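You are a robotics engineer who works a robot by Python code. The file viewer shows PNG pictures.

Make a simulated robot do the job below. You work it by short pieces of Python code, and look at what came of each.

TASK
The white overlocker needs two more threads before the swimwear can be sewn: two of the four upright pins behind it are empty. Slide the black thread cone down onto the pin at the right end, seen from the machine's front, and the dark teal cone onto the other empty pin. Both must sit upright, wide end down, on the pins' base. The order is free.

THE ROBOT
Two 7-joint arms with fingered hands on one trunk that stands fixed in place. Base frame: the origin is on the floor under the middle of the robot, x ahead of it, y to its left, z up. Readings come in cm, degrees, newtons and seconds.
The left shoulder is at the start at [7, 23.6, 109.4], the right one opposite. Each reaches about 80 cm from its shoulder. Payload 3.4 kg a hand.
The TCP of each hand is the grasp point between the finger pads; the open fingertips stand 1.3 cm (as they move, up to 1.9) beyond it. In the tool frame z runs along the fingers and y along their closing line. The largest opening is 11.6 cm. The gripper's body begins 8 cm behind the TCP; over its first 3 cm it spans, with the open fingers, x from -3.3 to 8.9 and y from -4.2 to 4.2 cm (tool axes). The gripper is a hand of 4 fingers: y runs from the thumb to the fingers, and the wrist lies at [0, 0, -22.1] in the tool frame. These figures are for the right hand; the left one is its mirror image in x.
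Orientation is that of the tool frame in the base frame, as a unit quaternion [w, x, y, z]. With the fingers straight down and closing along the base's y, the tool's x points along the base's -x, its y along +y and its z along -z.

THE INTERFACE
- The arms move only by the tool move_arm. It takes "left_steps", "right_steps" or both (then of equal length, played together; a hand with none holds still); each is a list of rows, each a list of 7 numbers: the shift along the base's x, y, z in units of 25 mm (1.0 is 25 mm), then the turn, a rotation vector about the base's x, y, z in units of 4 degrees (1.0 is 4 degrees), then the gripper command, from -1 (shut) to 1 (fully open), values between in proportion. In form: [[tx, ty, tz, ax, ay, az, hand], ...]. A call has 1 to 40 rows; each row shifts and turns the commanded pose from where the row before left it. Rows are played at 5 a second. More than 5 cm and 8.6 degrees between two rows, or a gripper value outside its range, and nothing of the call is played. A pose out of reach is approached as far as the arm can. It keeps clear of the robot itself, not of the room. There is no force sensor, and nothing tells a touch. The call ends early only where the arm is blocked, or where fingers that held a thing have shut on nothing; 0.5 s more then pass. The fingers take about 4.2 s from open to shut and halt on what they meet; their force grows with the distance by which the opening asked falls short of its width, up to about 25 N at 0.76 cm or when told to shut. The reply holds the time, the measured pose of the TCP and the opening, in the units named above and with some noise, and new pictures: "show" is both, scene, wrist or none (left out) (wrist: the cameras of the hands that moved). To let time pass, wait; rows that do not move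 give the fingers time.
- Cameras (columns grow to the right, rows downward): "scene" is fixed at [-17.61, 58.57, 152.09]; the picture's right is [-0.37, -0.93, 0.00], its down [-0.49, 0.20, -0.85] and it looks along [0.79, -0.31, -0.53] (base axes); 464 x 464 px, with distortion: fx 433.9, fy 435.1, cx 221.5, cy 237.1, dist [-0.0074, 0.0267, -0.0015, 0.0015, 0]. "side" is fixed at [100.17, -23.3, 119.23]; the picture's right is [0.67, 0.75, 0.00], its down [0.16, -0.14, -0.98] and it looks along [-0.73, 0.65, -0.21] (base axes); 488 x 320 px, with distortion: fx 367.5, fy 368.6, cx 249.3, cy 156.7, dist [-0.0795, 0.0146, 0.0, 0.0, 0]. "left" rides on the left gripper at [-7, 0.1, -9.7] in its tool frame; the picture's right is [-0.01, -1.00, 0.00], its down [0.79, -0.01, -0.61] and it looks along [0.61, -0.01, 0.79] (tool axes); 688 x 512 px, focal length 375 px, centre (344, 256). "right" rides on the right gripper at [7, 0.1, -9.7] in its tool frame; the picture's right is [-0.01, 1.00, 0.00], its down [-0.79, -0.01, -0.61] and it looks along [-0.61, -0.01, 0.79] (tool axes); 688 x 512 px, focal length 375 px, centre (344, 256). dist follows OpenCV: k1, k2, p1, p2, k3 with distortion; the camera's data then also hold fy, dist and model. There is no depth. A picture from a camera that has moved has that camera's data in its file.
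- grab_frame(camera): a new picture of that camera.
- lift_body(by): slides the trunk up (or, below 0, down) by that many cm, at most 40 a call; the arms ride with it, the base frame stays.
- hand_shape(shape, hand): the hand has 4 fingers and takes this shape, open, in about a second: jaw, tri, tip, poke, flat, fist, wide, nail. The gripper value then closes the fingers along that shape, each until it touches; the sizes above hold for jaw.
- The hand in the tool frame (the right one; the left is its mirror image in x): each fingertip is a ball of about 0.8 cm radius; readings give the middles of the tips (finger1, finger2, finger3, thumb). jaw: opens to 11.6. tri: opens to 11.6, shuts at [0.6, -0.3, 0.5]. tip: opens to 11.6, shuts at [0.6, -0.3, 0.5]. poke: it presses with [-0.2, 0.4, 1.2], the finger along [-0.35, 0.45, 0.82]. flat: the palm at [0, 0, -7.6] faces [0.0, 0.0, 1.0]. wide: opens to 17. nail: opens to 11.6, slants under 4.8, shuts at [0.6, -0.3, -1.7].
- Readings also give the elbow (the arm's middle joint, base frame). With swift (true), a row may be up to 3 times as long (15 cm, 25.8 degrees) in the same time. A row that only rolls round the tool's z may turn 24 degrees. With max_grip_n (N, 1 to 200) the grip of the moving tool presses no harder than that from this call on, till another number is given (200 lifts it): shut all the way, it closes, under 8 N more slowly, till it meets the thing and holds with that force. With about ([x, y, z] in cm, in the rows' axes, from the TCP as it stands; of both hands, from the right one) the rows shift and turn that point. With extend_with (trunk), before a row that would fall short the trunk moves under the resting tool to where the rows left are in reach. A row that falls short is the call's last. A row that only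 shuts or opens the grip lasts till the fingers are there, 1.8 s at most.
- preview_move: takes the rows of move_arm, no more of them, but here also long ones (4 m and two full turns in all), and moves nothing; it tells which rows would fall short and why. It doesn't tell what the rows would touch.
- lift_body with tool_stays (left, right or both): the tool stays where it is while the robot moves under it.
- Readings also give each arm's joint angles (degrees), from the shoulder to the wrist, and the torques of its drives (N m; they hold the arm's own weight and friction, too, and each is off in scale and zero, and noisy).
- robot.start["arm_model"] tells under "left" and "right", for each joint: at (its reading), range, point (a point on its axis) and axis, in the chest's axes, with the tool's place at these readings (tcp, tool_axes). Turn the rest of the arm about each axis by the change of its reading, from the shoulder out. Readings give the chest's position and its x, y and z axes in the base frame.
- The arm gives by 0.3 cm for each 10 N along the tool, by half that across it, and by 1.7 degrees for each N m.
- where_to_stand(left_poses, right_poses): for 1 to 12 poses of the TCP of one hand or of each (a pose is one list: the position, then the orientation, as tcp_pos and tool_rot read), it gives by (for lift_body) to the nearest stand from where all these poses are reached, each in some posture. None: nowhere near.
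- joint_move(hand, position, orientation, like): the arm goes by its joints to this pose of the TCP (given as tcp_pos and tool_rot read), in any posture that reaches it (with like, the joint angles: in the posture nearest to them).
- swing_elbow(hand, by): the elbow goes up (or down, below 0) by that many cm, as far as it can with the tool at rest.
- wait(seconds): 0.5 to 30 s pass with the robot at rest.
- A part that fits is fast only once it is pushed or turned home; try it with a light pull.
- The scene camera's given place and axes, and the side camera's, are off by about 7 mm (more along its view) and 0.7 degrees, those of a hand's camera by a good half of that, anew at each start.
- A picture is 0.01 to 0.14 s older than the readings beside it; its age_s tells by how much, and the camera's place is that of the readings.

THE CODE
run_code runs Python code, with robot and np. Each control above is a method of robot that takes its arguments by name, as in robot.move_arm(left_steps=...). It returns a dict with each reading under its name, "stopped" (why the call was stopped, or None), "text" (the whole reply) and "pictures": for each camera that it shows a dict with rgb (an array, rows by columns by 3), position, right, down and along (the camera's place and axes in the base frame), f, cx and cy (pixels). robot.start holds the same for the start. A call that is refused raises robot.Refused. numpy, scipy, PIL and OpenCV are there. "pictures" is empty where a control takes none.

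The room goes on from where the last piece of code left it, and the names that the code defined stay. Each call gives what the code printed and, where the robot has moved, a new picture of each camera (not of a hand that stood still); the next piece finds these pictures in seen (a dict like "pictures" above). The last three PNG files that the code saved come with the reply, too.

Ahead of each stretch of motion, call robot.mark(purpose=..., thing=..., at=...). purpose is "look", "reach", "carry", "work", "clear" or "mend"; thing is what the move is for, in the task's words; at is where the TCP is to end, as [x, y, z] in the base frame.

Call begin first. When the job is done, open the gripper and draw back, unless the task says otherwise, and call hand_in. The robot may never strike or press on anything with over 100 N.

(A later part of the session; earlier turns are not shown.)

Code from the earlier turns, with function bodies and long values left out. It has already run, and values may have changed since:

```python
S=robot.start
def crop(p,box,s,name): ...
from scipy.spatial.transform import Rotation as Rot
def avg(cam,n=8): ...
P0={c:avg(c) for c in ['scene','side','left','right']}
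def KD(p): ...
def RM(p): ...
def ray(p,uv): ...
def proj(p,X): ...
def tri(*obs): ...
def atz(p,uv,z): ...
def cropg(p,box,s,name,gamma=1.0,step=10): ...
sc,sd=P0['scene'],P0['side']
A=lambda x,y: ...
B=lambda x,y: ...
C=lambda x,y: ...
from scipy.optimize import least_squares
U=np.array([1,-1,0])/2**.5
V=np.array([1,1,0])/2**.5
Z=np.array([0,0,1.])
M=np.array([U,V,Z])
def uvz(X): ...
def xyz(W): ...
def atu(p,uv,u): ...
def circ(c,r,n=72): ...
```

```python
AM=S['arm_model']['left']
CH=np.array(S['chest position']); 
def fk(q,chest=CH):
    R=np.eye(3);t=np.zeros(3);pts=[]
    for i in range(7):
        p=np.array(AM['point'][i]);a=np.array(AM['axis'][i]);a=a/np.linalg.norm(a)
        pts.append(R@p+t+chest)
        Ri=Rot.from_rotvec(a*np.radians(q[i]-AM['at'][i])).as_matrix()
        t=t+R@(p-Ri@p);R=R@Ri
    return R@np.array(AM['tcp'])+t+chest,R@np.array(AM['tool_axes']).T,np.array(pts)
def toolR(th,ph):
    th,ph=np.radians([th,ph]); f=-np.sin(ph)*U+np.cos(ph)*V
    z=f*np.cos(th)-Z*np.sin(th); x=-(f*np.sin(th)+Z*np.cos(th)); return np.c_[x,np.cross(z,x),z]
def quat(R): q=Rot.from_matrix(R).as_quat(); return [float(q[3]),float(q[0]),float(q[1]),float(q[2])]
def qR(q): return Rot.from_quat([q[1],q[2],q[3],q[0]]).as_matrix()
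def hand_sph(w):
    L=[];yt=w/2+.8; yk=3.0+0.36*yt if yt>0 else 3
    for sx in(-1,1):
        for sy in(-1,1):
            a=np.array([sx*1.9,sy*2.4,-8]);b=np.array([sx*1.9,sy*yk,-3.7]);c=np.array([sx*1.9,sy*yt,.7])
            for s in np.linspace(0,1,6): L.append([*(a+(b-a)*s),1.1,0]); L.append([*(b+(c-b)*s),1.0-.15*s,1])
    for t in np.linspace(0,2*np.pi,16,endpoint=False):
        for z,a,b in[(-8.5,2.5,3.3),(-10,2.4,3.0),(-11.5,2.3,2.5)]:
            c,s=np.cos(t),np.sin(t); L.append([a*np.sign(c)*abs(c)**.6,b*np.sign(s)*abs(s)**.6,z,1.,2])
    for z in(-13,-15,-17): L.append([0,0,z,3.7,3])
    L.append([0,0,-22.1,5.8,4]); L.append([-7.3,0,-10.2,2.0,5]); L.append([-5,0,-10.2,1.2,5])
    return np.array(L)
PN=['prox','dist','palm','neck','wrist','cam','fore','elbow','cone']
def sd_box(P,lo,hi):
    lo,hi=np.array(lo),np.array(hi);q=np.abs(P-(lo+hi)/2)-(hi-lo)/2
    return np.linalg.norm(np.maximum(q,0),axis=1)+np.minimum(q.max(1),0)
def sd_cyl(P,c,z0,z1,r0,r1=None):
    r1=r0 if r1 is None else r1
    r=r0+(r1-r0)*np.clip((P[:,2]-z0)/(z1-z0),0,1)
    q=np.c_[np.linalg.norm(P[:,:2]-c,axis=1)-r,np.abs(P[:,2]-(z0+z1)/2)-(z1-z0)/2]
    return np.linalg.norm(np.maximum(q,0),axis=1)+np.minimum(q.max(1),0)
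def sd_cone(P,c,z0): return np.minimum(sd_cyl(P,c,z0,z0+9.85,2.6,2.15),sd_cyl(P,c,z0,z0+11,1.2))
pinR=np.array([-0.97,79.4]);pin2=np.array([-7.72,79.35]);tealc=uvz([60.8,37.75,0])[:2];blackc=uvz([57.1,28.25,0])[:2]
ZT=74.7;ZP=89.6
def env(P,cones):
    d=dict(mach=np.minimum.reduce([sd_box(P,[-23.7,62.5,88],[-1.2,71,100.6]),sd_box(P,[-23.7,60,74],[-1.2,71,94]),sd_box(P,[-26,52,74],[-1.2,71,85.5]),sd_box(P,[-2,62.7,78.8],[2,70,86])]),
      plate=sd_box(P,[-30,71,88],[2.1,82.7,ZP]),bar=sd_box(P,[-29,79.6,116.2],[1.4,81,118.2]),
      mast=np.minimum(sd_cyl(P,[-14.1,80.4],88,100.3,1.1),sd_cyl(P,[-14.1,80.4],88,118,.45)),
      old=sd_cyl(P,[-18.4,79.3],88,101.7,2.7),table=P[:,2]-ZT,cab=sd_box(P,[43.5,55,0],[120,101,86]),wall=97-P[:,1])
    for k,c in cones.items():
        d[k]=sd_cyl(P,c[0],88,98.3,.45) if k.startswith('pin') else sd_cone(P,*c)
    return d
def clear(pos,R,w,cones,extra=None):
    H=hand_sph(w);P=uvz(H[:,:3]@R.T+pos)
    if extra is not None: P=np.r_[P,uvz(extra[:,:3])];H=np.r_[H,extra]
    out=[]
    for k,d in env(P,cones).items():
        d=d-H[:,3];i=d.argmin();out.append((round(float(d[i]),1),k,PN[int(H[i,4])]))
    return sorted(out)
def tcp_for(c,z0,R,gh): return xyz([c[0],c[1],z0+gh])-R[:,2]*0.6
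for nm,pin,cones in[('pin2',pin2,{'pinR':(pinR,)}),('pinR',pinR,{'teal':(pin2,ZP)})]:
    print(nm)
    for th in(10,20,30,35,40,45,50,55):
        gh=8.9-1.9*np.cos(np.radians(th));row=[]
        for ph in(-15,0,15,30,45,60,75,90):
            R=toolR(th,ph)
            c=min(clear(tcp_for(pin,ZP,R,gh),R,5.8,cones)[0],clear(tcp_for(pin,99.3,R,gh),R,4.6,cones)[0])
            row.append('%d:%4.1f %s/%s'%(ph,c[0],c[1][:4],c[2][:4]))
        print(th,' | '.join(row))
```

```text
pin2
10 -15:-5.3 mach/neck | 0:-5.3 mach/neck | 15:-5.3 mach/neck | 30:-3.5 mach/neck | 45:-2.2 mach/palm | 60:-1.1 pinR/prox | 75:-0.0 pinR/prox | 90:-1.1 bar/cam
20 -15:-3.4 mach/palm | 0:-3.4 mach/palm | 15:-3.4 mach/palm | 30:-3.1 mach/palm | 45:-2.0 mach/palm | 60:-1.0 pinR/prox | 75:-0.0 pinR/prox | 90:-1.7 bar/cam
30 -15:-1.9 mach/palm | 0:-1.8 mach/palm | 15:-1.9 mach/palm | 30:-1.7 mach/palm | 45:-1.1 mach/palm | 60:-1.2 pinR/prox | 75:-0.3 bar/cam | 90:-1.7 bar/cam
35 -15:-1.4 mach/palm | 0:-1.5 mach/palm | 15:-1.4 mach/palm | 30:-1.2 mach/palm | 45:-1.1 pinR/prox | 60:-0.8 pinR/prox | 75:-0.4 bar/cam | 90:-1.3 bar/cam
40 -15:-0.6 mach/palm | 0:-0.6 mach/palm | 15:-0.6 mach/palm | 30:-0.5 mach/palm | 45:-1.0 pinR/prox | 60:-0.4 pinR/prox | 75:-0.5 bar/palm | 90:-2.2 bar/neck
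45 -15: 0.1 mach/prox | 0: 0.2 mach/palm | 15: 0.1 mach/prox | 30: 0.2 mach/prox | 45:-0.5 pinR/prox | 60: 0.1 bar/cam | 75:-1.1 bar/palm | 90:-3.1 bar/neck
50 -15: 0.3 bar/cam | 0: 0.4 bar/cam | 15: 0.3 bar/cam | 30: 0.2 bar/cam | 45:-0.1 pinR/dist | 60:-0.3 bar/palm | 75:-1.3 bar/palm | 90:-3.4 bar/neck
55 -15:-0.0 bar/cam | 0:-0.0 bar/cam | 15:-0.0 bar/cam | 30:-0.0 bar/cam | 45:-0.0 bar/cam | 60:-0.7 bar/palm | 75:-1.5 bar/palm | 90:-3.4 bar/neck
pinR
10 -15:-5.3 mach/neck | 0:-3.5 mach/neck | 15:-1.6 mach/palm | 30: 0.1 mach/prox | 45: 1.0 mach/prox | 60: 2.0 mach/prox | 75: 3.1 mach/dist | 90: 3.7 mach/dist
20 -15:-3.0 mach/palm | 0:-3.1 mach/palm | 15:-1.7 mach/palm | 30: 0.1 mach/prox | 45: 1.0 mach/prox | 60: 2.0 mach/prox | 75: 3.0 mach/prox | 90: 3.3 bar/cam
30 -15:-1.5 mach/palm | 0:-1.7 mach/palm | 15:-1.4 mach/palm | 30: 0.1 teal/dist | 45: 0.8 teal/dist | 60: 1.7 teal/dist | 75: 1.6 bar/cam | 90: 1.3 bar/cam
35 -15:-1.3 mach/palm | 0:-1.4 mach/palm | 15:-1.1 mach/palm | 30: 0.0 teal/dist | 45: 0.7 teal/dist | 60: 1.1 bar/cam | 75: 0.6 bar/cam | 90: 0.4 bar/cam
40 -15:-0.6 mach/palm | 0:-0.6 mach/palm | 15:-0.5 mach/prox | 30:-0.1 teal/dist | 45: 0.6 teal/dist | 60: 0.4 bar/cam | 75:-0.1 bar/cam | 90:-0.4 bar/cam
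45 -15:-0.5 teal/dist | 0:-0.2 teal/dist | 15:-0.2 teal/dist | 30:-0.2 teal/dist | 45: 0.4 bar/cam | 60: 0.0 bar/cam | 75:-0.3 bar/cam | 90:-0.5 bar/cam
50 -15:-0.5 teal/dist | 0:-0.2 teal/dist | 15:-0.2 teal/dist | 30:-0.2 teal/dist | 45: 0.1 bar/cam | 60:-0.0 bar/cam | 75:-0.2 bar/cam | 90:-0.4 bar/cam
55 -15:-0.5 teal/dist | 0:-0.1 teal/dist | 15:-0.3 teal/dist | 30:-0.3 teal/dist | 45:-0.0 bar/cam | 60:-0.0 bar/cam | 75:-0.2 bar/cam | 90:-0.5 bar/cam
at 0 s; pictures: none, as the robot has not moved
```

```python
for th in (45,47):
  gh=8.9-1.9*np.cos(np.radians(th))
  for ph in(-50,-40,-30,-20,-10,0,10,20,30):
    R=toolR(th,ph);g=tcp_for(tealc,ZT,R,gh)
    print(th,ph,clear(g,R,8,{'black':(blackc,ZT)})[:2])
for th in (20,25,30):
  gh=8.9-1.9*np.cos(np.radians(th))
  for ph in(-30,-10,10,30,50):
    R=toolR(th,ph);g=tcp_for(blackc,ZT,R,gh)
    print(th,ph,clear(g,R,8,{})[:2])
def rows_to(p0,R0,wps,step=2.2,ang=5.0):
    # wps: (pos,R,grip); straight pieces
    rows=[]
    for p,R,g in wps:
        d=np.array(p)-p0; rv=np.degrees(Rot.from_matrix(R@R0.T).as_rotvec())
        n=max(1,int(np.ceil(max(np.linalg.norm(d)/step,np.linalg.norm(rv)/ang))))
        rows+=[[*(d/n/2.5),*(rv/n/4),g]]*n; p0=np.array(p);R0=R
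    return [[float(x) for x in r] for r in rows]
G=lambda w:float(np.clip(w/11.6*2-1,-1,1))
p0=np.array(S['left_tcp_pos']);R0=qR(S['left_tool_rot'])
Rg=toolR(47,-25);gh=7.6;g=tcp_for(tealc,ZT,Rg,gh);Rp=toolR(47,15)
rows=rows_to(p0,R0,[(g-Rg[:,2]*10,Rg,0),(g,Rg,0),(g+Z*24,Rg,0),(tcp_for(pin2,99.3,Rp,gh),Rp,0),(tcp_for(pin2,ZP,Rp,gh),Rp,0)],4.5,8)
r=robot.preview_move(left_steps=rows);print(r)
poses=[]
for th,ph,c,z in[(25,55,pinR,ZP),(25,55,pinR,99.5),(25,0,blackc,ZT),(25,30,blackc,ZT)]:
    R=toolR(th,ph);poses.append([*map(float,tcp_for(c,z,R,7.2)),*quat(R)])
print(robot.where_to_stand(left_poses=poses))
```

```text
45 -50 [(0.3, 'mach', 'wrist'), (1.9, 'black', 'dist')]
45 -40 [(1.1, 'black', 'prox'), (3.0, 'mach', 'wrist')]
45 -30 [(0.6, 'black', 'prox'), (5.3, 'table', 'dist')]
45 -20 [(0.4, 'black', 'prox'), (5.3, 'table', 'dist')]
45 -10 [(0.3, 'black', 'prox'), (5.3, 'table', 'dist')]
45 0 [(0.5, 'black', 'prox'), (5.3, 'table', 'dist')]
45 10 [(0.5, 'black', 'palm'), (5.3, 'table', 'dist')]
45 20 [(0.5, 'black', 'palm'), (5.3, 'table', 'dist')]
45 30 [(0.6, 'black', 'palm'), (5.3, 'table', 'dist')]
47 -50 [(0.5, 'mach', 'wrist'), (1.9, 'black', 'dist')]
47 -40 [(1.1, 'black', 'prox'), (3.1, 'mach', 'wrist')]
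47 -30 [(0.6, 'black', 'prox'), (5.4, 'table', 'dist')]
47 -20 [(0.5, 'black', 'prox'), (5.4, 'table', 'dist')]
47 -10 [(0.5, 'black', 'prox'), (5.4, 'table', 'dist')]
47 0 [(0.8, 'black', 'prox'), (5.4, 'table', 'dist')]
47 10 [(0.8, 'black', 'palm'), (5.4, 'table', 'dist')]
47 20 [(0.9, 'black', 'palm'), (5.4, 'table', 'dist')]
47 30 [(0.9, 'black', 'palm'), (5.4, 'table', 'dist')]
20 -30 [(4.4, 'table', 'dist'), (9.6, 'mach', 'wrist')]
20 -10 [(4.4, 'table', 'dist'), (12.8, 'mach', 'dist')]
20 10 [(4.4, 'table', 'dist'), (12.9, 'mach', 'dist')]
20 30 [(4.4, 'table', 'dist'), (12.6, 'cab', 'wrist')]
20 50 [(4.4, 'table', 'dist'), (5.5, 'cab', 'wrist')]
25 -30 [(4.6, 'table', 'dist'), (10.1, 'mach', 'wrist')]
25 -10 [(4.6, 'table', 'dist'), (12.8, 'mach', 'dist')]
25 10 [(4.6, 'table', 'dist'), (12.9, 'mach', 'dist')]
25 30 [(4.6, 'table', 'dist'), (12.9, 'cab', 'wrist')]
25 50 [(4.6, 'table', 'dist'), (6.3, 'cab', 'wrist')]
30 -30 [(4.7, 'table', 'dist'), (10.8, 'mach', 'wrist')]
30 -10 [(4.7, 'table', 'dist'), (12.8, 'mach', 'prox')]
30 10 [(4.7, 'table', 'dist'), (12.8, 'mach', 'dist')]
30 30 [(4.7, 'table', 'dist'), (13.3, 'cab', 'wrist')]
30 50 [(4.7, 'table', 'dist'), (7.3, 'cab', 'wrist')]
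{'stopped': None, 'text': 'every row is in reach\nleft fingertips at the last pose, as now bent (base frame): [[45.4, 65.7, 98.6], [44.0, 63.3, 96.0], [55.5, 56.7, 96.0], [56.9, 59.1, 98.6]]', 'every row is in reach': '', 'left fingertips at the last pose, as now bent (base frame)': [[45.4, 65.7, 98.6], [44.0, 63.3, 96.0], [55.5, 56.7, 96.0], [56.9, 59.1, 98.6]], 'pictures': {}}
{'stopped': None, 'text': 'by: 0.0', 'by': 0.0, 'pictures': {}}
at 0 s; pictures: scene, side
```

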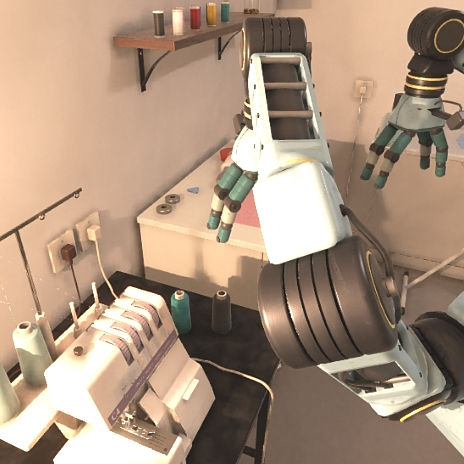

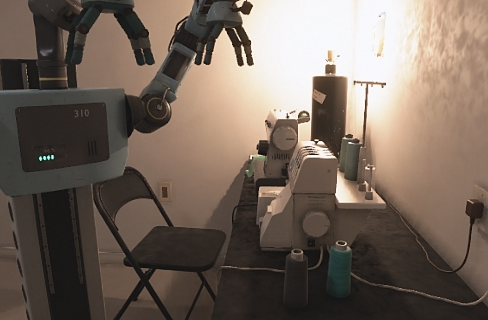

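```python
from scipy.interpolate import BSpline
cmd=dict(p=np.array(S['left_tcp_pos']),R=qR(S['left_tool_rot']),g=1.0)
def curve(ctrl,speed=3.0,ang=5.0,start=None):
    # ctrl: control poses (pos,R); smooth B-spline with eased ends
    s0=start or (cmd['p'],cmd['R']); C=[s0]+list(ctrl); R0=s0[1]
    X=np.array([np.r_[p,np.degrees(Rot.from_matrix(R@R0.T).as_rotvec())] for p,R in C])
    k=min(2,len(C)-1); t=np.r_[[0]*k,np.linspace(0,1,len(C)-k+1),[1]*k]
    D=BSpline(t,X,k)(np.linspace(0,1,800)); d=np.diff(D,axis=0)
    L=np.r_[0,np.cumsum(np.maximum(np.linalg.norm(d[:,:3],axis=1)/speed,np.linalg.norm(d[:,3:],axis=1)/ang))]
    n=int(np.ceil(L[-1]))+2; w=np.minimum(1,np.minimum(np.arange(1,n+1),np.arange(n,0,-1))/3); s=np.cumsum(w)/w.sum()*L[-1]
    Y=np.array([np.interp(s,L,D[:,j]) for j in range(6)]).T
    return [(y[:3],Rot.from_rotvec(np.radians(y[3:])).as_matrix()@R0) for y in Y]
def mkrows(poses,g=None):
    g=cmd['g'] if g is None else g; gs=np.full(len(poses),g) if np.isscalar(g) else g
    p0,R0=cmd['p'],cmd['R'];rows=[]
    for (p,R),gg in zip(poses,gs):
        rows.append([*map(float,(p-p0)/2.5),*map(float,np.degrees(Rot.from_matrix(R@R0.T).as_rotvec())/4),float(gg)]);p0,R0=p,R
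    return rows
LOG=[]
def play(poses,g=None,**kw):
    global last
    rows=mkrows(poses,g); r=robot.move_arm(left_steps=rows,**kw); last=r; LOG.append(r)
    cmd.update(p=poses[-1][0],R=poses[-1][1],g=rows[-1][6])
    print('stopped',r['stopped'],'t',r['clock'],'tcp',r['left_tcp_pos'],'err',(np.array(r['left_tcp_pos'])-cmd['p']).round(2),np.degrees(Rot.from_matrix(qR(r['left_tool_rot'])@cmd['R'].T).as_rotvec()).round(2))
    print(' w',r['left_width'],r['left_fingertips'],'\n q',r['left_joint angles'],'tau',r['left_joint torques'],'elbow uvz',uvz(r['left_elbow']).round(1),'chest',r['chest position'])
    return r
Rg=toolR(47,-38);gT=tcp_for(tealc,ZT,Rg,7.6)
pre=gT-Rg[:,2]*5+Z*4
path=curve([(xyz([9,56,116]),toolR(62,-39)),(pre-Rg[:,2]*5+Z*7,Rg),(pre,Rg)])
cones0={'black':(blackc,ZT),'teal':(tealc,ZT)}
print(len(path),[clear(p,R,11.6 if i<8 else 7.6,cones0)[0] for i,(p,R) in enumerate(path)])
print(robot.preview_move(left_steps=mkrows(path))['text'])
robot.mark(purpose='reach',thing='dark teal cone',at=[float(x) for x in gT])
r=play(path,G(7.6))
```

```text
18 [(23.8, 'mach', 'dist'), (22.7, 'mach', 'dist'), (21.0, 'mach', 'dist'), (19.3, 'mach', 'dist'), (17.6, 'mach', 'dist'), (15.4, 'mach', 'dist'), (13.3, 'mach', 'dist'), (11.3, 'mach', 'dist'), (10.6, 'mach', 'dist'), (9.1, 'mach', 'dist'), (8.0, 'mach', 'dist'), (7.1, 'mach', 'prox'), (6.2, 'mach', 'prox'), (6.4, 'mach', 'prox'), (6.5, 'mach', 'palm'), (5.7, 'black', 'dist'), (4.1, 'black', 'dist'), (3.4, 'black', 'dist')]
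every row is in reach
left fingertips at the last pose, as now bent (base frame): [[57.8, 43.8, 91.4], [55.0, 43.4, 88.8], [56.6, 30.3, 88.8], [59.4, 30.7, 91.4]]
stopped None t 4.8 tcp [56.89, 37.26, 90.4] err [-0.12 -0.02  0.  ] [0.16 0.   0.09]
 w 7.65 [[-1.89, 4.63, 0.5], [1.84, 4.57, 0.49], [1.9, -4.61, 0.49], [-1.85, -4.56, 0.55]] 
 q [-29.0, 127.7, 7.9, 113.4, -119.9, 29.4, -12.4] tau [9.49, 5.53, 5.01, -2.21, -0.23, -0.01, 0.0] elbow uvz [-19.4  44.4 123. ] chest [0.24, 0.16, 109.39]
at 5 s; pictures: scene, left, side
```

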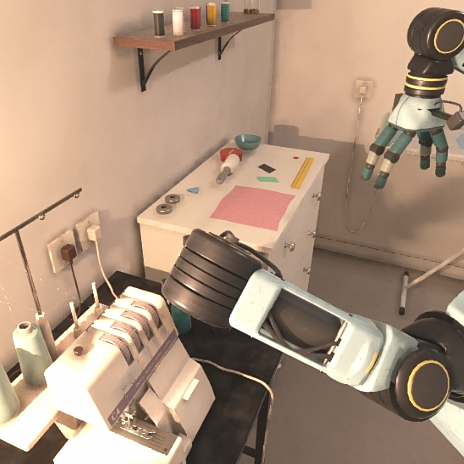

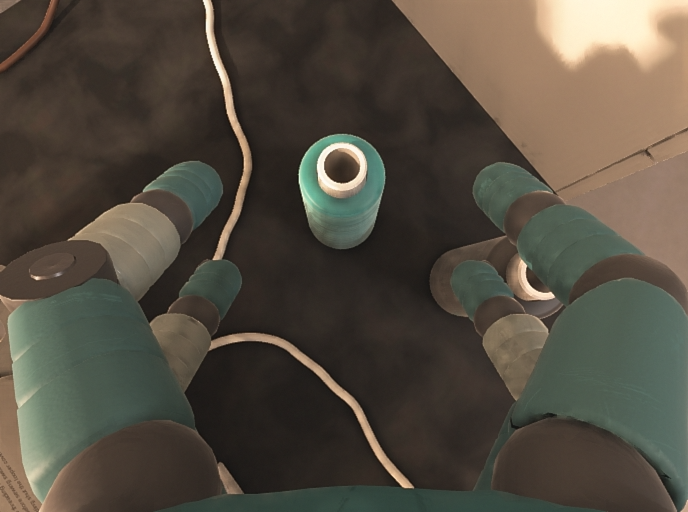

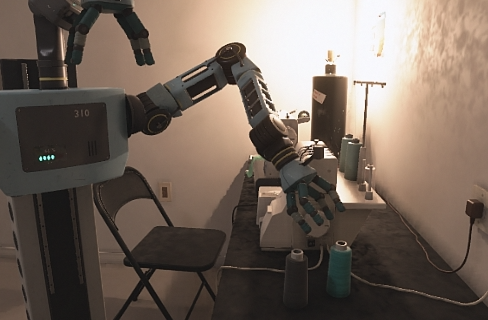

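```python
P1={c:avg(c,5) for c in ['scene','side','left']}; r1=last
def overlay(p,curves,box,s,name,gamma=.7,pts=()):
    from PIL import ImageDraw
    im=cropg(p,box,s,name,gamma,step=10 if s>4 else 50); d=ImageDraw.Draw(im)
    for c in curves:
        q=(proj(p,c)-box[:2]+.5)*s; d.line([tuple(x) for x in q],fill=(255,0,0))
    for X,rad in pts:
        q=(proj(p,X)[0]-box[:2]+.5)*s; rr=rad*p['f']/((np.array(X)-p['position'])@p['along'])*s
        d.ellipse([q[0]-rr,q[1]-rr,q[0]+rr,q[1]+rr],outline=(255,255,0))
    im.save(name)
def conec(b): b=np.array(b); return [circ(b,2.6),circ(b+Z*9.85,2.15),circ(b+Z*11,1.2)]
def tips(r): return np.array(r['left_fingertips'])@qR(r['left_tool_rot']).T+r['left_tcp_pos']
cs=conec(xyz([*tealc,ZT]))+conec(xyz([*blackc,ZT]))
overlay(P1['left'],cs,(140,110,590,340),2,'a.png',pts=[(t,.8) for t in tips(r1)])
overlay(P1['side'],cs,(260,150,370,315),6,'b.png',pts=[(t,.8) for t in tips(r1)]+[(qR(r1['left_tool_rot'])@[-7.3,0,-10.2]+r1['left_tcp_pos'],2)])
overlay(P1['left'],[],(285,120,400,260),7,'c.png',gamma=1.2)
print(tri((P1['left'],(342,166)),(sc,(178.9,292.4)),(sd,(340.8,242.6))), atz(P1['left'],(342,166),85.7))
```

```text
(array([60.87, 37.8 , 85.74]), [0.15, 0.29, 0.37]) [61.0402165  37.78744307 85.7       ]
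at 5 s; pictures: a.png, b.png, c.png
```

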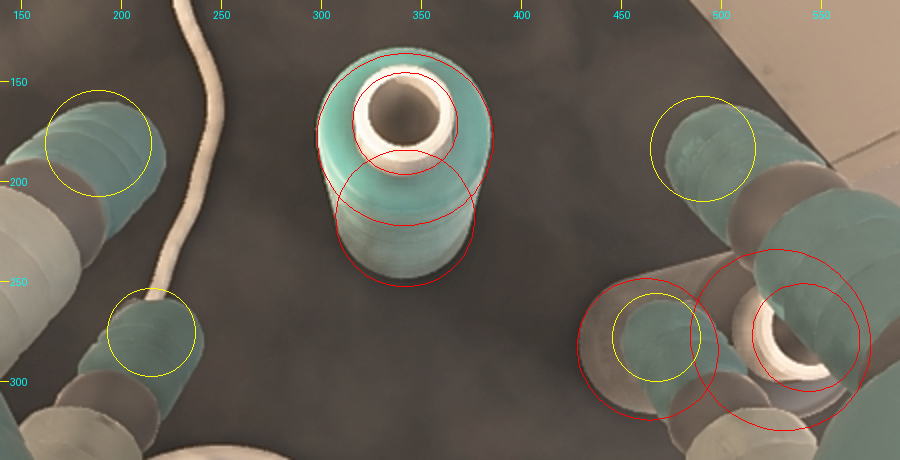

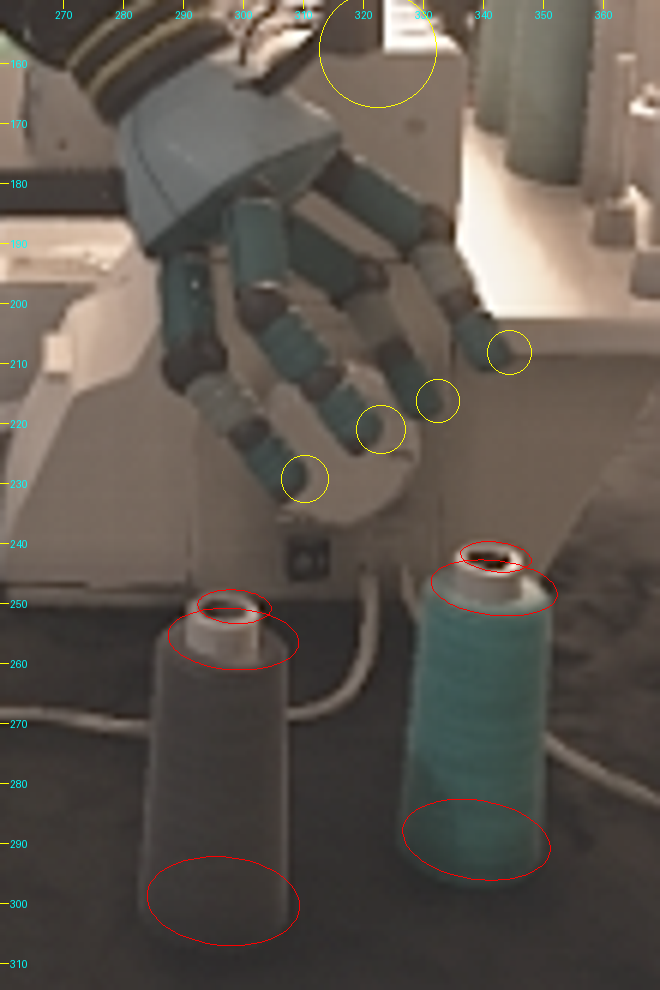

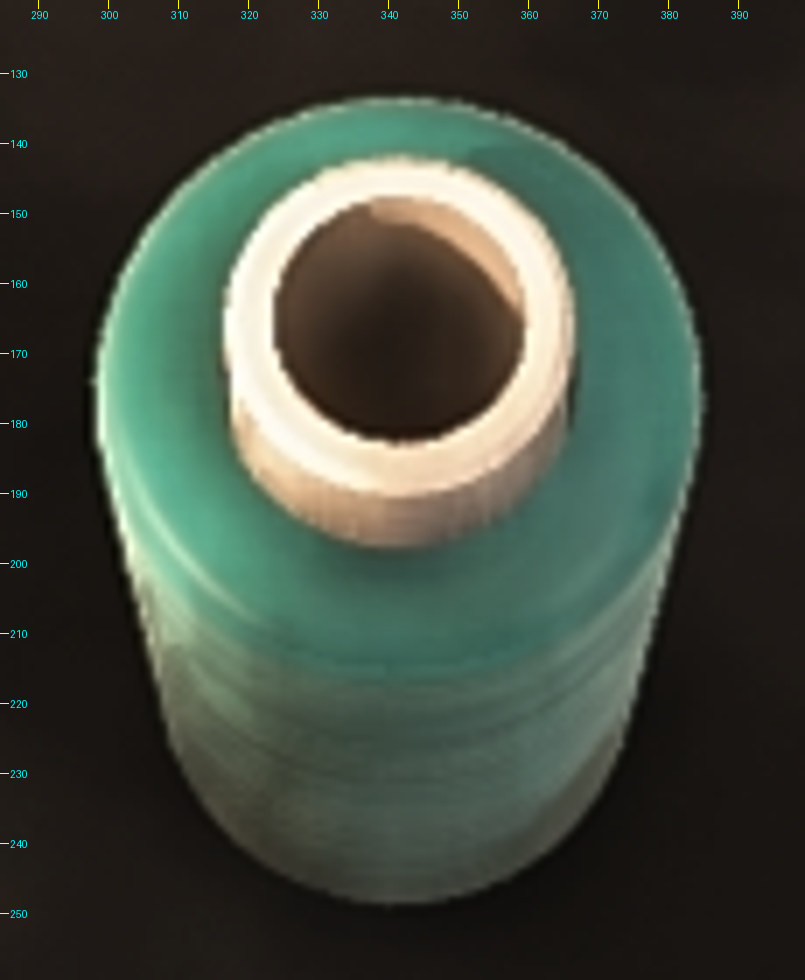

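```python
def tipsR(r): return np.array(r['right_fingertips'])@qR(r['right_tool_rot']).T+r['right_tcp_pos']
cx_=lambda box,s,x,y:(box[0]+x/s-.5,box[1]+y/s-.5)
KN=[] # (cam, pic, X, uv, sigma)
def addtips(cam,p,T,uvs,sig):
    q=proj(p,T)
    for uv in uvs:
        i=np.linalg.norm(q-uv,axis=1).argmin(); KN.append((cam,p,T[i],np.array(uv),sig)); print(cam,i,(np.array(uv)-q[i]).round(1))
addtips('scene',sc,tipsR(S),[cx_((345,0),5,*a) for a in[(103,877),(175,920),(399,824),(475,860)]],.8)
addtips('scene',sc,tips(S),[A(853,14),A(894,67)],1)
addtips('side',sd,tips(S),[cx_((150,0),8,*a) for a in[(385,497),(457,495),(722,505),(803,503)]],.6)
addtips('side',sd,tipsR(S),[cx_((50,0),8,*a) for a in[(725,493),(803,489)]],.6)
addtips('side',P1['side'],tips(r1),[cx_((260,150),6,*a) for a in[(286,479),(360,431),(419,400),(490,351)]],.6)
addtips('left',P1['left'],tips(r1),[cx_((140,110),2,*a) for a in[(112,153),(160,342),(719,157),(667,344)]],1.5)
addtips('left',P0['left'],tips(S),[(129,186),(163,281),(567,188),(529,283)],2.5)
FE=dict(
 black=[('scene',sc,(221.2,292.6),.4),('side',sd,(296.7,250.8),.4),('right',P0['right'],C(351,668),.7)],
 teal=[('scene',sc,(178.9,292.4),.4),('side',sd,(340.8,242.6),.4),('left',P1['left'],(341.6,165.6),1.2)],
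 pinR=[('scene',sc,(93.2,282.6),.5),('side',sd,(371,165.3),.6)],
 pin2=[('scene',sc,(70.9,302.6),.5),('side',sd,(363.8,159.0),.5)],
 knob=[('scene',sc,A(313,519),.7),('side',sd,B(382,198),.7)],
 sleeve=[('scene',sc,A(161,378),.7),('side',sd,(362.6,146.8),.7)],
 barR=[('scene',sc,(80.6,188.9),.6),('side',sd,(384.2,83.3),.6)],
 barM=[('scene',sc,(15.8,228.8),.6),('side',sd,(366.6,82.3),.6)],
 bossR=[('scene',sc,A(393,349),.7),('side',sd,(368.8,190.6),.7)],
 boss2=[('scene',sc,(76.9,328.3),.7),('side',sd,(361.9,183.4),.7)],
)
CAMS=['scene','side','left','right']
def corr(p,c):
    R=RM(p); q=dict(p); q['position']=np.array(p['position'])+R.T@c[:3]
    u,_,vt=np.linalg.svd(R); R=u@vt
    R2=Rot.from_rotvec(np.radians(c[3:])).as_matrix()@R; q['right'],q['down'],q['along']=R2; return q
EXTRA=[]
def BA():
    global CAL,PT
    names=list(FE); x0=np.r_[np.zeros(24),np.ravel([tri(*[(o[1],o[2]) for o in FE[n]])[0] for n in names])]
    def res(x):
        cal={c:x[6*i:6*i+6] for i,c in enumerate(CAMS)};pt={n:x[24+3*i:27+3*i] for i,n in enumerate(names)};o=[]
        for c in CAMS: o+=list(cal[c]/(np.array([.45,.45,.7,.45,.45,.45]) if c in('scene','side') else np.array([.25,.25,.35,.28,.28,.28])))
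        for c,p,X,uv,s in KN: o+=list((proj(corr(p,cal[c]),X)[0]-uv)/s)
        for n in names:
            for c,p,uv,s in FE[n]: o+=list((proj(corr(p,cal[c]),pt[n])[0]-uv)/s)
        o+=[(pt['black'][2]-pt['teal'][2])/.05,(pt['pinR'][2]-pt['pin2'][2])/.05,(pt['barR'][2]-pt['barM'][2])/.05]
        o+=list((pt['pinR']-pt['bossR'])[:2]/.03)+list((pt['pin2']-pt['boss2'])[:2]/.03)
        for f in EXTRA: o+=list(f(cal,pt))
        return np.array(o)
    s=least_squares(res,x0,loss='soft_l1');x=s.x
    CAL={c:x[6*i:6*i+6] for i,c in enumerate(CAMS)};PT={n:x[24+3*i:27+3*i] for i,n in enumerate(names)}
    print('rms',np.sqrt(np.mean(s.fun**2)).round(2),np.abs(s.fun).max().round(1))
    for c in CAMS: print(c,CAL[c].round(2))
    for n in names: print(n,PT[n].round(2),uvz(PT[n]).round(2))
BA()
```

```text
scene 1 [-6.7  3.9]
scene 0 [-7.4  3.8]
scene 2 [-8.1  4.9]
scene 3 [-9.6  4.6]
scene 0 [-1.1  0.9]
scene 1 [-1.   0.1]
side 2 [-2.7  0. ]
side 3 [-3.3  0.6]
side 1 [-3.2 -0.2]
side 0 [-2.6  0.1]
side 0 [-1.7  0.3]
side 1 [-1.3  0.6]
side 2 [-3.2  0.1]
side 3 [-3.5  0.3]
side 1 [-3.2 -0.1]
side 0 [-3.3 -0.2]
left 0 [7.  4.5]
left 1 [4.4 4.7]
left 3 [7.8 3.9]
left 2 [5.4 3.1]
left 0 [16.   6.7]
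left 1 [12.7  6.2]
left 3 [10.4  4.8]
left 2 [10.4  3.3]
rms 0.68 4.0
scene [ 0.08  0.23 -2.82 -0.31 -0.07  0.2 ]
side [-0.06 -0.24 -0.39  0.15 -0.47  0.1 ]
left [-0.21 -0.14  0.02  0.    0.09 -0.13]
right [ 0.12  0.02 -0.1   0.02 -0.2  -0.02]
black [57.32 28.37 85.61] [20.47 60.6  85.61]
teal [61.18 38.04 85.61] [16.36 70.16 85.61]
pinR [55.86 57.52 98.03] [-1.17 80.17 98.03]
pin2 [50.97 62.42 98.03] [-8.09 80.18 98.03]
knob [ 34.77  62.36 101.17] [-19.51  68.68 101.17]
sleeve [ 47.19  67.86 100.07] [-14.62  81.35 100.07]
barR [ 58.33  56.48 117.97] [  1.31  81.19 117.97]
barM [ 47.17  67.76 117.97] [-14.56  81.27 117.97]
bossR [55.86 57.52 91.49] [-1.18 80.17 91.49]
boss2 [50.97 62.42 91.3 ] [-8.09 80.18 91.3 ]
at 5 s; pictures: none, as the robot has not moved
```

```python
def sphere_outline(p,X,r):
    d=np.array(X)-p['position'];L=np.linalg.norm(d);d/=L;a=np.cross(d,[0.3,.2,1]);a/=np.linalg.norm(a);b=np.cross(d,a)
    t=np.linspace(0,2*np.pi,50);return X-d*r*r/L+r*np.sqrt(1-(r/L)**2)*(np.outer(np.cos(t),a)+np.outer(np.sin(t),b))
overlay(sc,[sphere_outline(sc,t,.8) for t in np.r_[tips(S),tipsR(S)]]+[sphere_outline(sc,np.array(S[h+'_tcp_pos'])+Z*22.1,4.5) for h in('left','right')],(190,0,464,260),4,'a.png')
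p=P0['left'];overlay(p,[sphere_outline(p,t,.8) for t in tips(S)],(50,140,650,340),2,'b.png')
print(tipsR(S).round(1),tipsR(r1).round(1),proj(sc,tipsR(S)))
```

```text
[[ 32.7   9.3 122.2]
 [ 36.5   9.3 122.2]
 [ 36.5  -3.8 122.3]
 [ 32.7  -3.8 122.3]] [[ 32.7   9.3 122.1]
 [ 36.5   9.3 122.1]
 [ 36.4  -3.8 122.3]
 [ 32.7  -3.9 122.3]] [[386.87949815 179.67220476]
 [371.83722491 170.95345705]
 [432.39162461 159.37130997]
 [449.12884182 166.85419279]]
at 5 s; pictures: a.png, b.png
```

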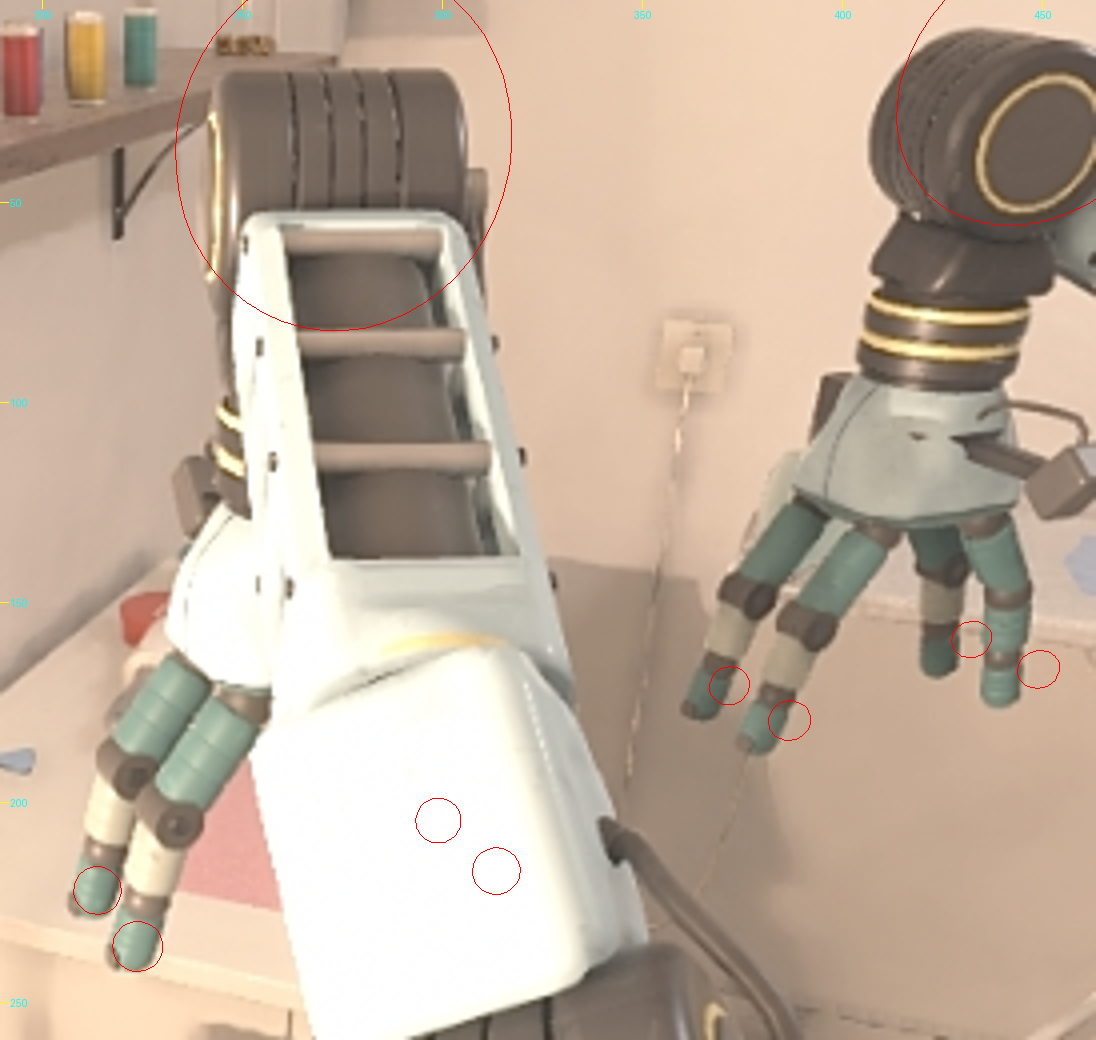

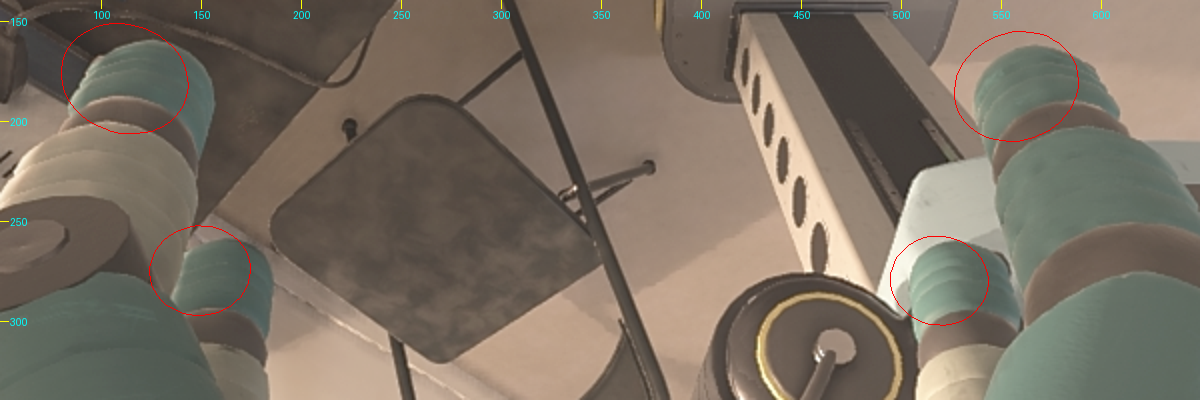

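```python
for i in range(5):
    g_=robot.grab_frame(camera='left'); p=g_['pictures']['left']; print(p['position'],p['right'],p['along'],{k:v for k,v in g_.items() if k not in('pictures',)})
for r,p in[(S,S['pictures']['left']),(S,P0['left']),(r1,P1['left']),(r1,seen['left'] if 'left' in seen else P1['left'])]:
    R=qR(r['left_tool_rot']);print((R.T@(p['position']-r['left_tcp_pos'])).round(2),(RM(p)@R).round(4).tolist())
print(cmd['p'],(cmd['R'].T@(P1['left']['position']-cmd['p'])).round(2))
print(fk(r1['left_joint angles'])[0], fk(S['left_joint angles'])[0])
```

```text
[ 55.31  37.03 102.42] [ 0.1283 -0.9917  0.0046] [ 0.0971  0.008  -0.9952] {'stopped': None, 'text': 'taken', 'taken': ''}
[ 55.31  37.03 102.42] [ 0.1283 -0.9917  0.0046] [ 0.0971  0.008  -0.9952] {'stopped': None, 'text': 'taken', 'taken': ''}
[ 55.31  37.03 102.42] [ 0.1283 -0.9917  0.0046] [ 0.0971  0.008  -0.9952] {'stopped': None, 'text': 'taken', 'taken': ''}
[ 55.31  37.03 102.42] [ 0.1283 -0.9917  0.0046] [ 0.0971  0.008  -0.9952] {'stopped': None, 'text': 'taken', 'taken': ''}
[ 55.31  37.03 102.42] [ 0.1283 -0.9917  0.0046] [ 0.0971  0.008  -0.9952] {'stopped': None, 'text': 'taken', 'taken': ''}
[-6.9  -0.22 -9.73] [[-0.0089, -1.0, -0.0012], [0.7944, -0.0064, -0.6074], [0.6074, -0.0064, 0.7944]]
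[-6.9  -0.22 -9.73] [[-0.0089, -1.0, -0.0012], [0.7944, -0.0064, -0.6074], [0.6074, -0.0064, 0.7944]]
[-7.03  0.   -9.88] [[-0.0087, -0.9999, -0.0021], [0.794, -0.0057, -0.6078], [0.6077, -0.0069, 0.794]]
[-7.03  0.   -9.88] [[-0.0087, -0.9999, -0.0021], [0.794, -0.0057, -0.6078], [0.6077, -0.0069, 0.794]]
[57.00927685 37.28455772 90.39558073] [-6.94 -0.05 -9.97]
[56.63493518 36.9832457  90.67408276] [ 27.63840336  33.720932   123.32735671]
at 5 s; pictures: none, as the robot has not moved
```

```python
MOUNT=np.array([[-0.0088,-1,-0.0016],[0.7942,-0.006,-0.6076],[0.6076,-0.0066,0.7942]])
def oncmd(p,pos,R):
    q=dict(p);q['position']=pos+R@np.array([-7,.1,-9.7]);q['right'],q['down'],q['along']=MOUNT@R.T;return q
L0=oncmd(P0['left'],np.array(S['left_tcp_pos']),qR(S['left_tool_rot']))
L1=oncmd(P1['left'],cmd['p'],cmd['R']); c1=dict(cmd)
def tipsc(r,c): return np.array(r['left_fingertips'])@c['R'].T+c['p']
KN.clear()
addtips('scene',sc,tipsR(S)+[.1,.1,0],[cx_((345,0),5,*a) for a in[(103,877),(175,920),(399,824),(475,860)]],1.3)
addtips('scene',sc,tips(S),[A(853,14),A(894,67)],1)
addtips('side',sd,tips(S),[cx_((150,0),8,*a) for a in[(385,497),(457,495),(722,505),(803,503)]],.6)
addtips('side',sd,tipsR(S)+[.1,.1,0],[cx_((50,0),8,*a) for a in[(725,493),(803,489)]],.9)
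addtips('side',P1['side'],tipsc(r1,c1),[cx_((260,150),6,*a) for a in[(286,479),(360,431),(419,400),(490,351)]],.6)
addtips('left',L1,tipsc(r1,c1),[cx_((140,110),2,*a) for a in[(110,153),(159,342),(722,157),(668,344)]],1.5)
FE['teal'][2]=('left',L1,(341.6,165.6),1.2)
import inspect
PRI=dict(scene=np.array([.5,.5,1.5,.45,.45,.45]),side=np.array([.5,.5,1.5,.45,.45,.45]),left=np.array([.25,.25,.5,.28,.28,.28]),right=np.array([.3,.3,.5,.28,.28,.28]))
def BA():
    global CAL,PT
    names=list(FE); x0=np.r_[np.zeros(24),np.ravel([tri(*[(o[1],o[2]) for o in FE[n]])[0] for n in names])]
    def res(x):
        cal={c:x[6*i:6*i+6] for i,c in enumerate(CAMS)};pt={n:x[24+3*i:27+3*i] for i,n in enumerate(names)};o=[]
        for c in CAMS: o+=list(cal[c]/PRI[c])
        for c,p,X,uv,s in KN: o+=list((proj(corr(p,cal[c]),X)[0]-uv)/s)
        for n in names:
            for c,p,uv,s in FE[n]: o+=list((proj(corr(p,cal[c]),pt[n])[0]-uv)/s)
        o+=[(pt['black'][2]-pt['teal'][2])/.05,(pt['pinR'][2]-pt['pin2'][2])/.05,(pt['barR'][2]-pt['barM'][2])/.05]
        o+=list((pt['pinR']-pt['bossR'])[:2]/.03)+list((pt['pin2']-pt['boss2'])[:2]/.03)
        for f in EXTRA: o+=list(f(cal,pt))
        return np.array(o)
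    s=least_squares(res,x0,loss='soft_l1');x=s.x
    CAL={c:x[6*i:6*i+6] for i,c in enumerate(CAMS)};PT={n:x[24+3*i:27+3*i] for i,n in enumerate(names)}
    print('rms',np.sqrt(np.mean(s.fun**2)).round(2),np.abs(s.fun).max().round(1))
    for c in CAMS: print(c,CAL[c].round(2))
    for n in names: print(n,PT[n].round(2),uvz(PT[n]).round(2))
BA()
# knuckle position at this opening
p=corr(L1,CAL['left']);o,d=ray(p,(52,266));o=c1['R'].T@(o-c1['p']);d=c1['R'].T@d;print('knuckle',o+d*(-2.9-o[0])/d[0])
p=corr(L0,CAL['left']);o,d=ray(p,(61,262));R_=qR(S['left_tool_rot']);o=R_.T@(o-S['left_tcp_pos']);d=R_.T@d;print('knuckle open',o+d*(-2.9-o[0])/d[0])
```

```text
scene 1 [-5.9  4.1]
scene 0 [-6.5  4. ]
scene 2 [-7.2  5. ]
scene 3 [-8.7  4.8]
scene 0 [-1.1  0.9]
scene 1 [-1.   0.1]
side 2 [-2.7  0. ]
side 3 [-3.3  0.6]
side 1 [-3.2 -0.2]
side 0 [-2.6  0.1]
side 0 [-2.5  0.3]
side 1 [-2.   0.6]
side 2 [-3.7 -0. ]
side 3 [-4.   0.2]
side 1 [-3.7 -0.3]
side 0 [-3.8 -0.4]
left 0 [4.7 2.7]
left 1 [2.5 2.1]
left 3 [3.8 2.1]
left 2 [1.5 0.4]
rms 0.36 1.7
scene [ 0.11  0.26 -2.57 -0.34 -0.02  0.21]
side [ 0.2  -0.24 -0.43  0.17 -0.34  0.09]
left [-0.11 -0.06 -0.04  0.03 -0.03 -0.06]
right [ 0.15  0.07 -0.16  0.06 -0.15 -0.04]
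black [57.44 28.39 85.61] [20.54 60.69 85.61]
teal [61.28 38.02 85.61] [16.45 70.22 85.61]
pinR [55.94 57.48 98.01] [-1.09 80.21 98.01]
pin2 [51.05 62.37 98.02] [-8.   80.2  98.02]
knob [ 34.86  62.29 101.15] [-19.4   68.7  101.15]
sleeve [ 47.26  67.8  100.05] [-14.52  81.36 100.05]
barR [ 58.42  56.45 117.92] [  1.4   81.23 117.92]
barM [ 47.25  67.7  117.92] [-14.46  81.28 117.92]
bossR [55.94 57.48 91.49] [-1.09 80.21 91.49]
boss2 [51.05 62.36 91.3 ] [-8.  80.2 91.3]
knuckle [-2.9         5.27308894 -4.57542629]
knuckle open [-2.9         5.18370974 -4.46192993]
at 5 s; pictures: none, as the robot has not moved
```

```python
def hand_sph(w):
    L=[];yt=w/2+.8; yk=min(5.25,3.9+0.3*yt)
    for sx in(-1,1):
        for sy in(-1,1):
            a=np.array([sx*1.9,sy*2.4,-8]);b=np.array([sx*1.9,sy*yk,-4.4]);c=np.array([sx*1.9,sy*yt,.5])
            for s in np.linspace(0,1,6): L.append([*(a+(b-a)*s),1.05,0]); L.append([*(b+(c-b)*s),1.0-.2*s,1])
    for t in np.linspace(0,2*np.pi,16,endpoint=False):
        for z,a,b in[(-8.5,2.4,3.3),(-10,2.3,3.0),(-11.5,2.2,2.5)]:
            c,s=np.cos(t),np.sin(t); L.append([a*np.sign(c)*abs(c)**.6,b*np.sign(s)*abs(s)**.6,z,1.,2])
    for z in(-13,-15,-17): L.append([0,0,z,3.3,3])
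    L.append([0,0,-22.1,5.2,4]); L.append([-7.3,0,-10.2,2.0,5]); L.append([-5,0,-10.2,1.2,5])
    return np.array(L)
ZT=74.6;tealc=uvz(PT['teal'])[:2];blackc=uvz(PT['black'])[:2]
def tcp_for(c,z0,R,gh): return xyz([c[0],c[1],z0+gh])-R[:,2]*0.5
for ph in(-38,-42,-45):
    R=toolR(47,ph);print(ph,clear(tcp_for(tealc,ZT,R,7.6),R,7.6,{'black':(blackc,ZT)})[:2])
Rg=toolR(47,-42);gT=tcp_for(tealc,ZT,Rg,7.6)
cones0={'black':(blackc,ZT),'teal':(tealc,ZT)}
path=curve([(gT+Z*2.5-Rg[:,2]*1,Rg),(gT,Rg)],1.5,2)
print([clear(p,R,7.6,cones0)[0] for p,R in path])
robot.mark(purpose='reach',thing='dark teal cone',at=[float(x) for x in gT])
r=play(path,G(7.6))
```

```text
-38 [(0.7, 'black', 'prox'), (4.1, 'mach', 'wrist')]
-42 [(1.0, 'black', 'prox'), (3.0, 'mach', 'wrist')]
-45 [(1.3, 'black', 'prox'), (2.3, 'mach', 'wrist')]
[(3.3, 'black', 'dist'), (2.9, 'black', 'dist'), (2.2, 'black', 'dist'), (1.9, 'black', 'dist'), (1.6, 'black', 'dist'), (1.3, 'black', 'dist'), (1.1, 'black', 'prox'), (1.0, 'black', 'prox')]
stopped None t 6.8 tcp [60.9, 37.77, 82.66] err [-0.04 -0.24  0.09] [-0.22  0.18  0.36]
 w 7.65 [[-1.89, 4.63, 0.5], [1.84, 4.57, 0.49], [1.9, -4.61, 0.49], [-1.85, -4.56, 0.55]] 
 q [-53.0, 128.5, 19.5, 98.6, -130.5, 21.4, -8.1] tau [10.71, 3.72, 5.34, -2.39, -0.31, -0.01, 0.04] elbow uvz [-15.5  47.5 117.8] chest [0.27, 0.16, 109.39]
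at 7 s; pictures: scene, left, side
```

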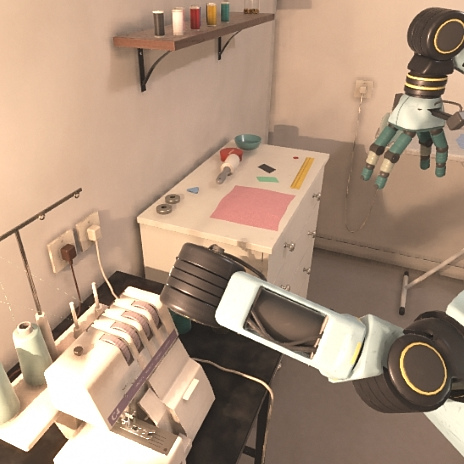

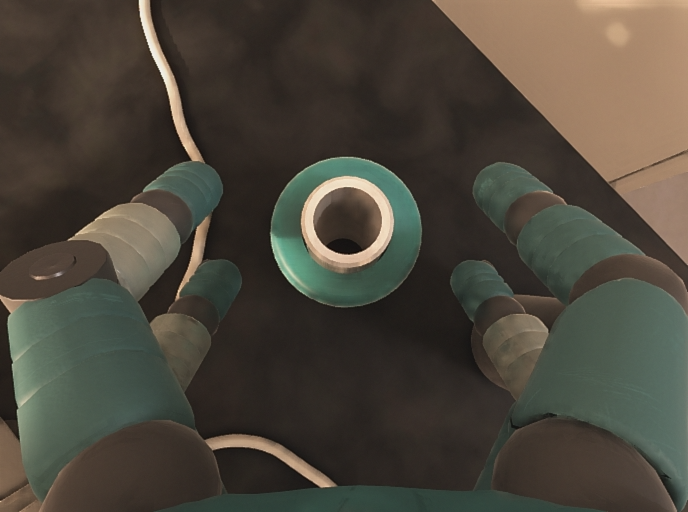

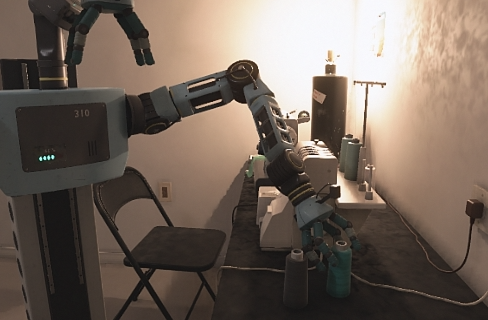

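```python
def snap(cams=('scene','side','left'),n=4):
    P={c:avg(c,n) for c in cams}; P['left']=oncmd(P['left'],cmd['p'],cmd['R']); P['r']=last; P['c']=dict(cmd); return P
P2=snap()
from scipy.ndimage import map_coordinates
def fitcirc(p,c,r,sign,dr=6,ch=None,angs=None):
    g=p['rgb'].astype(float);g=g.mean(2) if ch is None else g@np.array(ch)
    t=np.linspace(0,2*np.pi,90,endpoint=False) if angs is None else np.radians(angs);rs=np.arange(r-dr,r+dr,.25);pts=[]
    for a in t:
        v=map_coordinates(g,[c[1]+rs*np.sin(a),c[0]+rs*np.cos(a)],order=3);i=(sign*np.gradient(v)).argmax();pts.append([c[0]+rs[i]*np.cos(a),c[1]+rs[i]*np.sin(a)])
    pts=np.array(pts);s=least_squares(lambda x:np.linalg.norm(pts-x[:2],axis=1)-x[2],[*c,r],loss='cauchy',f_scale=.5);return s.x.round(2)
print(fitcirc(P2['left'],(347,220),34,1),fitcirc(P2['left'],(346,232),75,-1),fitcirc(L1,(341.6,165),17.7,1,4),fitcirc(L1,(341.6,176),43,-1,4,angs=np.arange(175,365,3)))
cs=conec(xyz([*tealc,ZT]))+conec(xyz([*blackc,ZT]))
p=corr(P2['left'],CAL['left']);T=tipsc(last,cmd)
overlay(p,cs+[sphere_outline(p,t,.8) for t in T],(140,110,590,340),2,'a.png')
p=corr(P2['side'],CAL['side'])
overlay(p,cs+[sphere_outline(p,t,.8) for t in T]+[sphere_outline(p,cmd['R']@[-7.3,0,-10.2]+cmd['p'],2)],(270,170,380,315),7,'b.png',.55)
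```

```text
[347.12 220.31  34.  ] [345.71 231.57  75.55] [341.6  165.22  17.81] [341.52 176.7   43.48]
at 7 s; pictures: a.png, b.png
```

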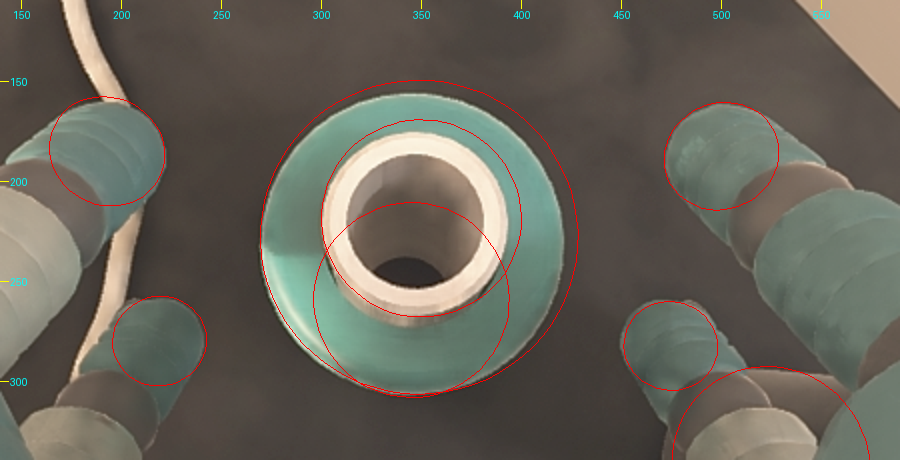

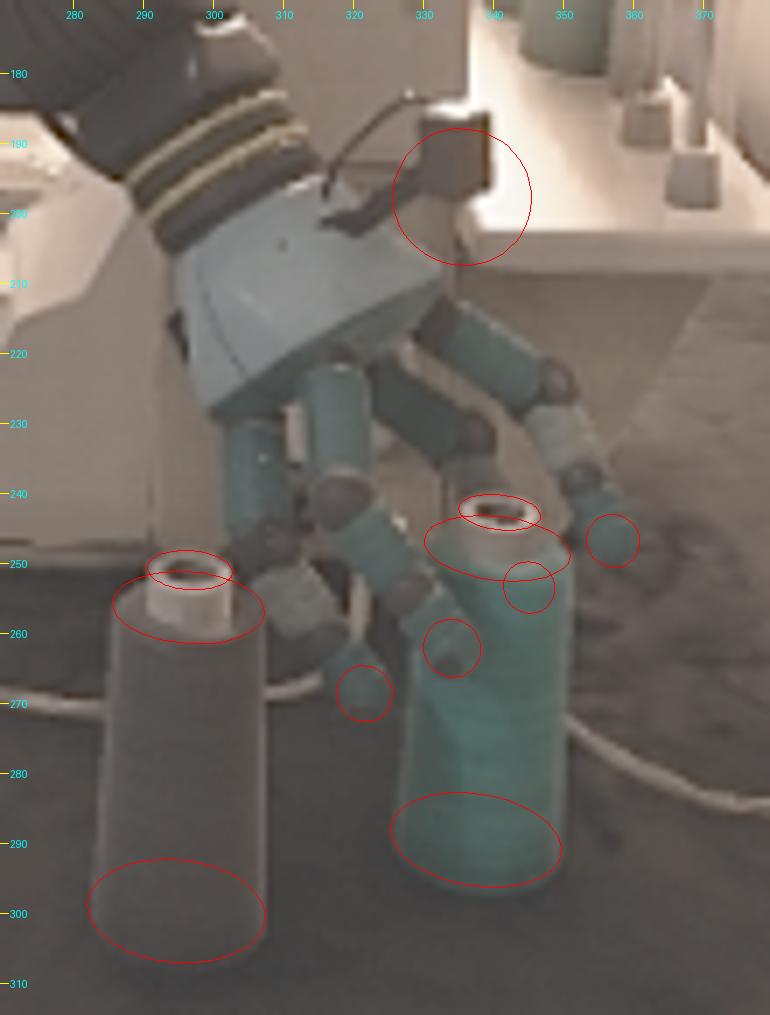

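```python
r=play([(cmd['p'],cmd['R'])],-1,max_grip_n=12)
```

```text
stopped None t 9.2 tcp [60.86, 37.78, 82.67] err [-0.08 -0.23  0.1 ] [-0.22  0.29  0.36]
 w 3.19 [[-1.83, 2.25, 0.39], [1.89, 2.52, 0.33], [1.93, -2.39, 0.41], [-1.9, -2.21, 0.42]] 
 q [-53.0, 128.6, 19.3, 98.6, -130.3, 21.4, -8.2] tau [10.89, 4.44, 5.09, -2.42, -0.16, -0.1, -0.03] elbow uvz [-15.1  47.3 118.3] chest [0.24, 0.15, 109.39]
at 9 s; pictures: scene, left, side
```

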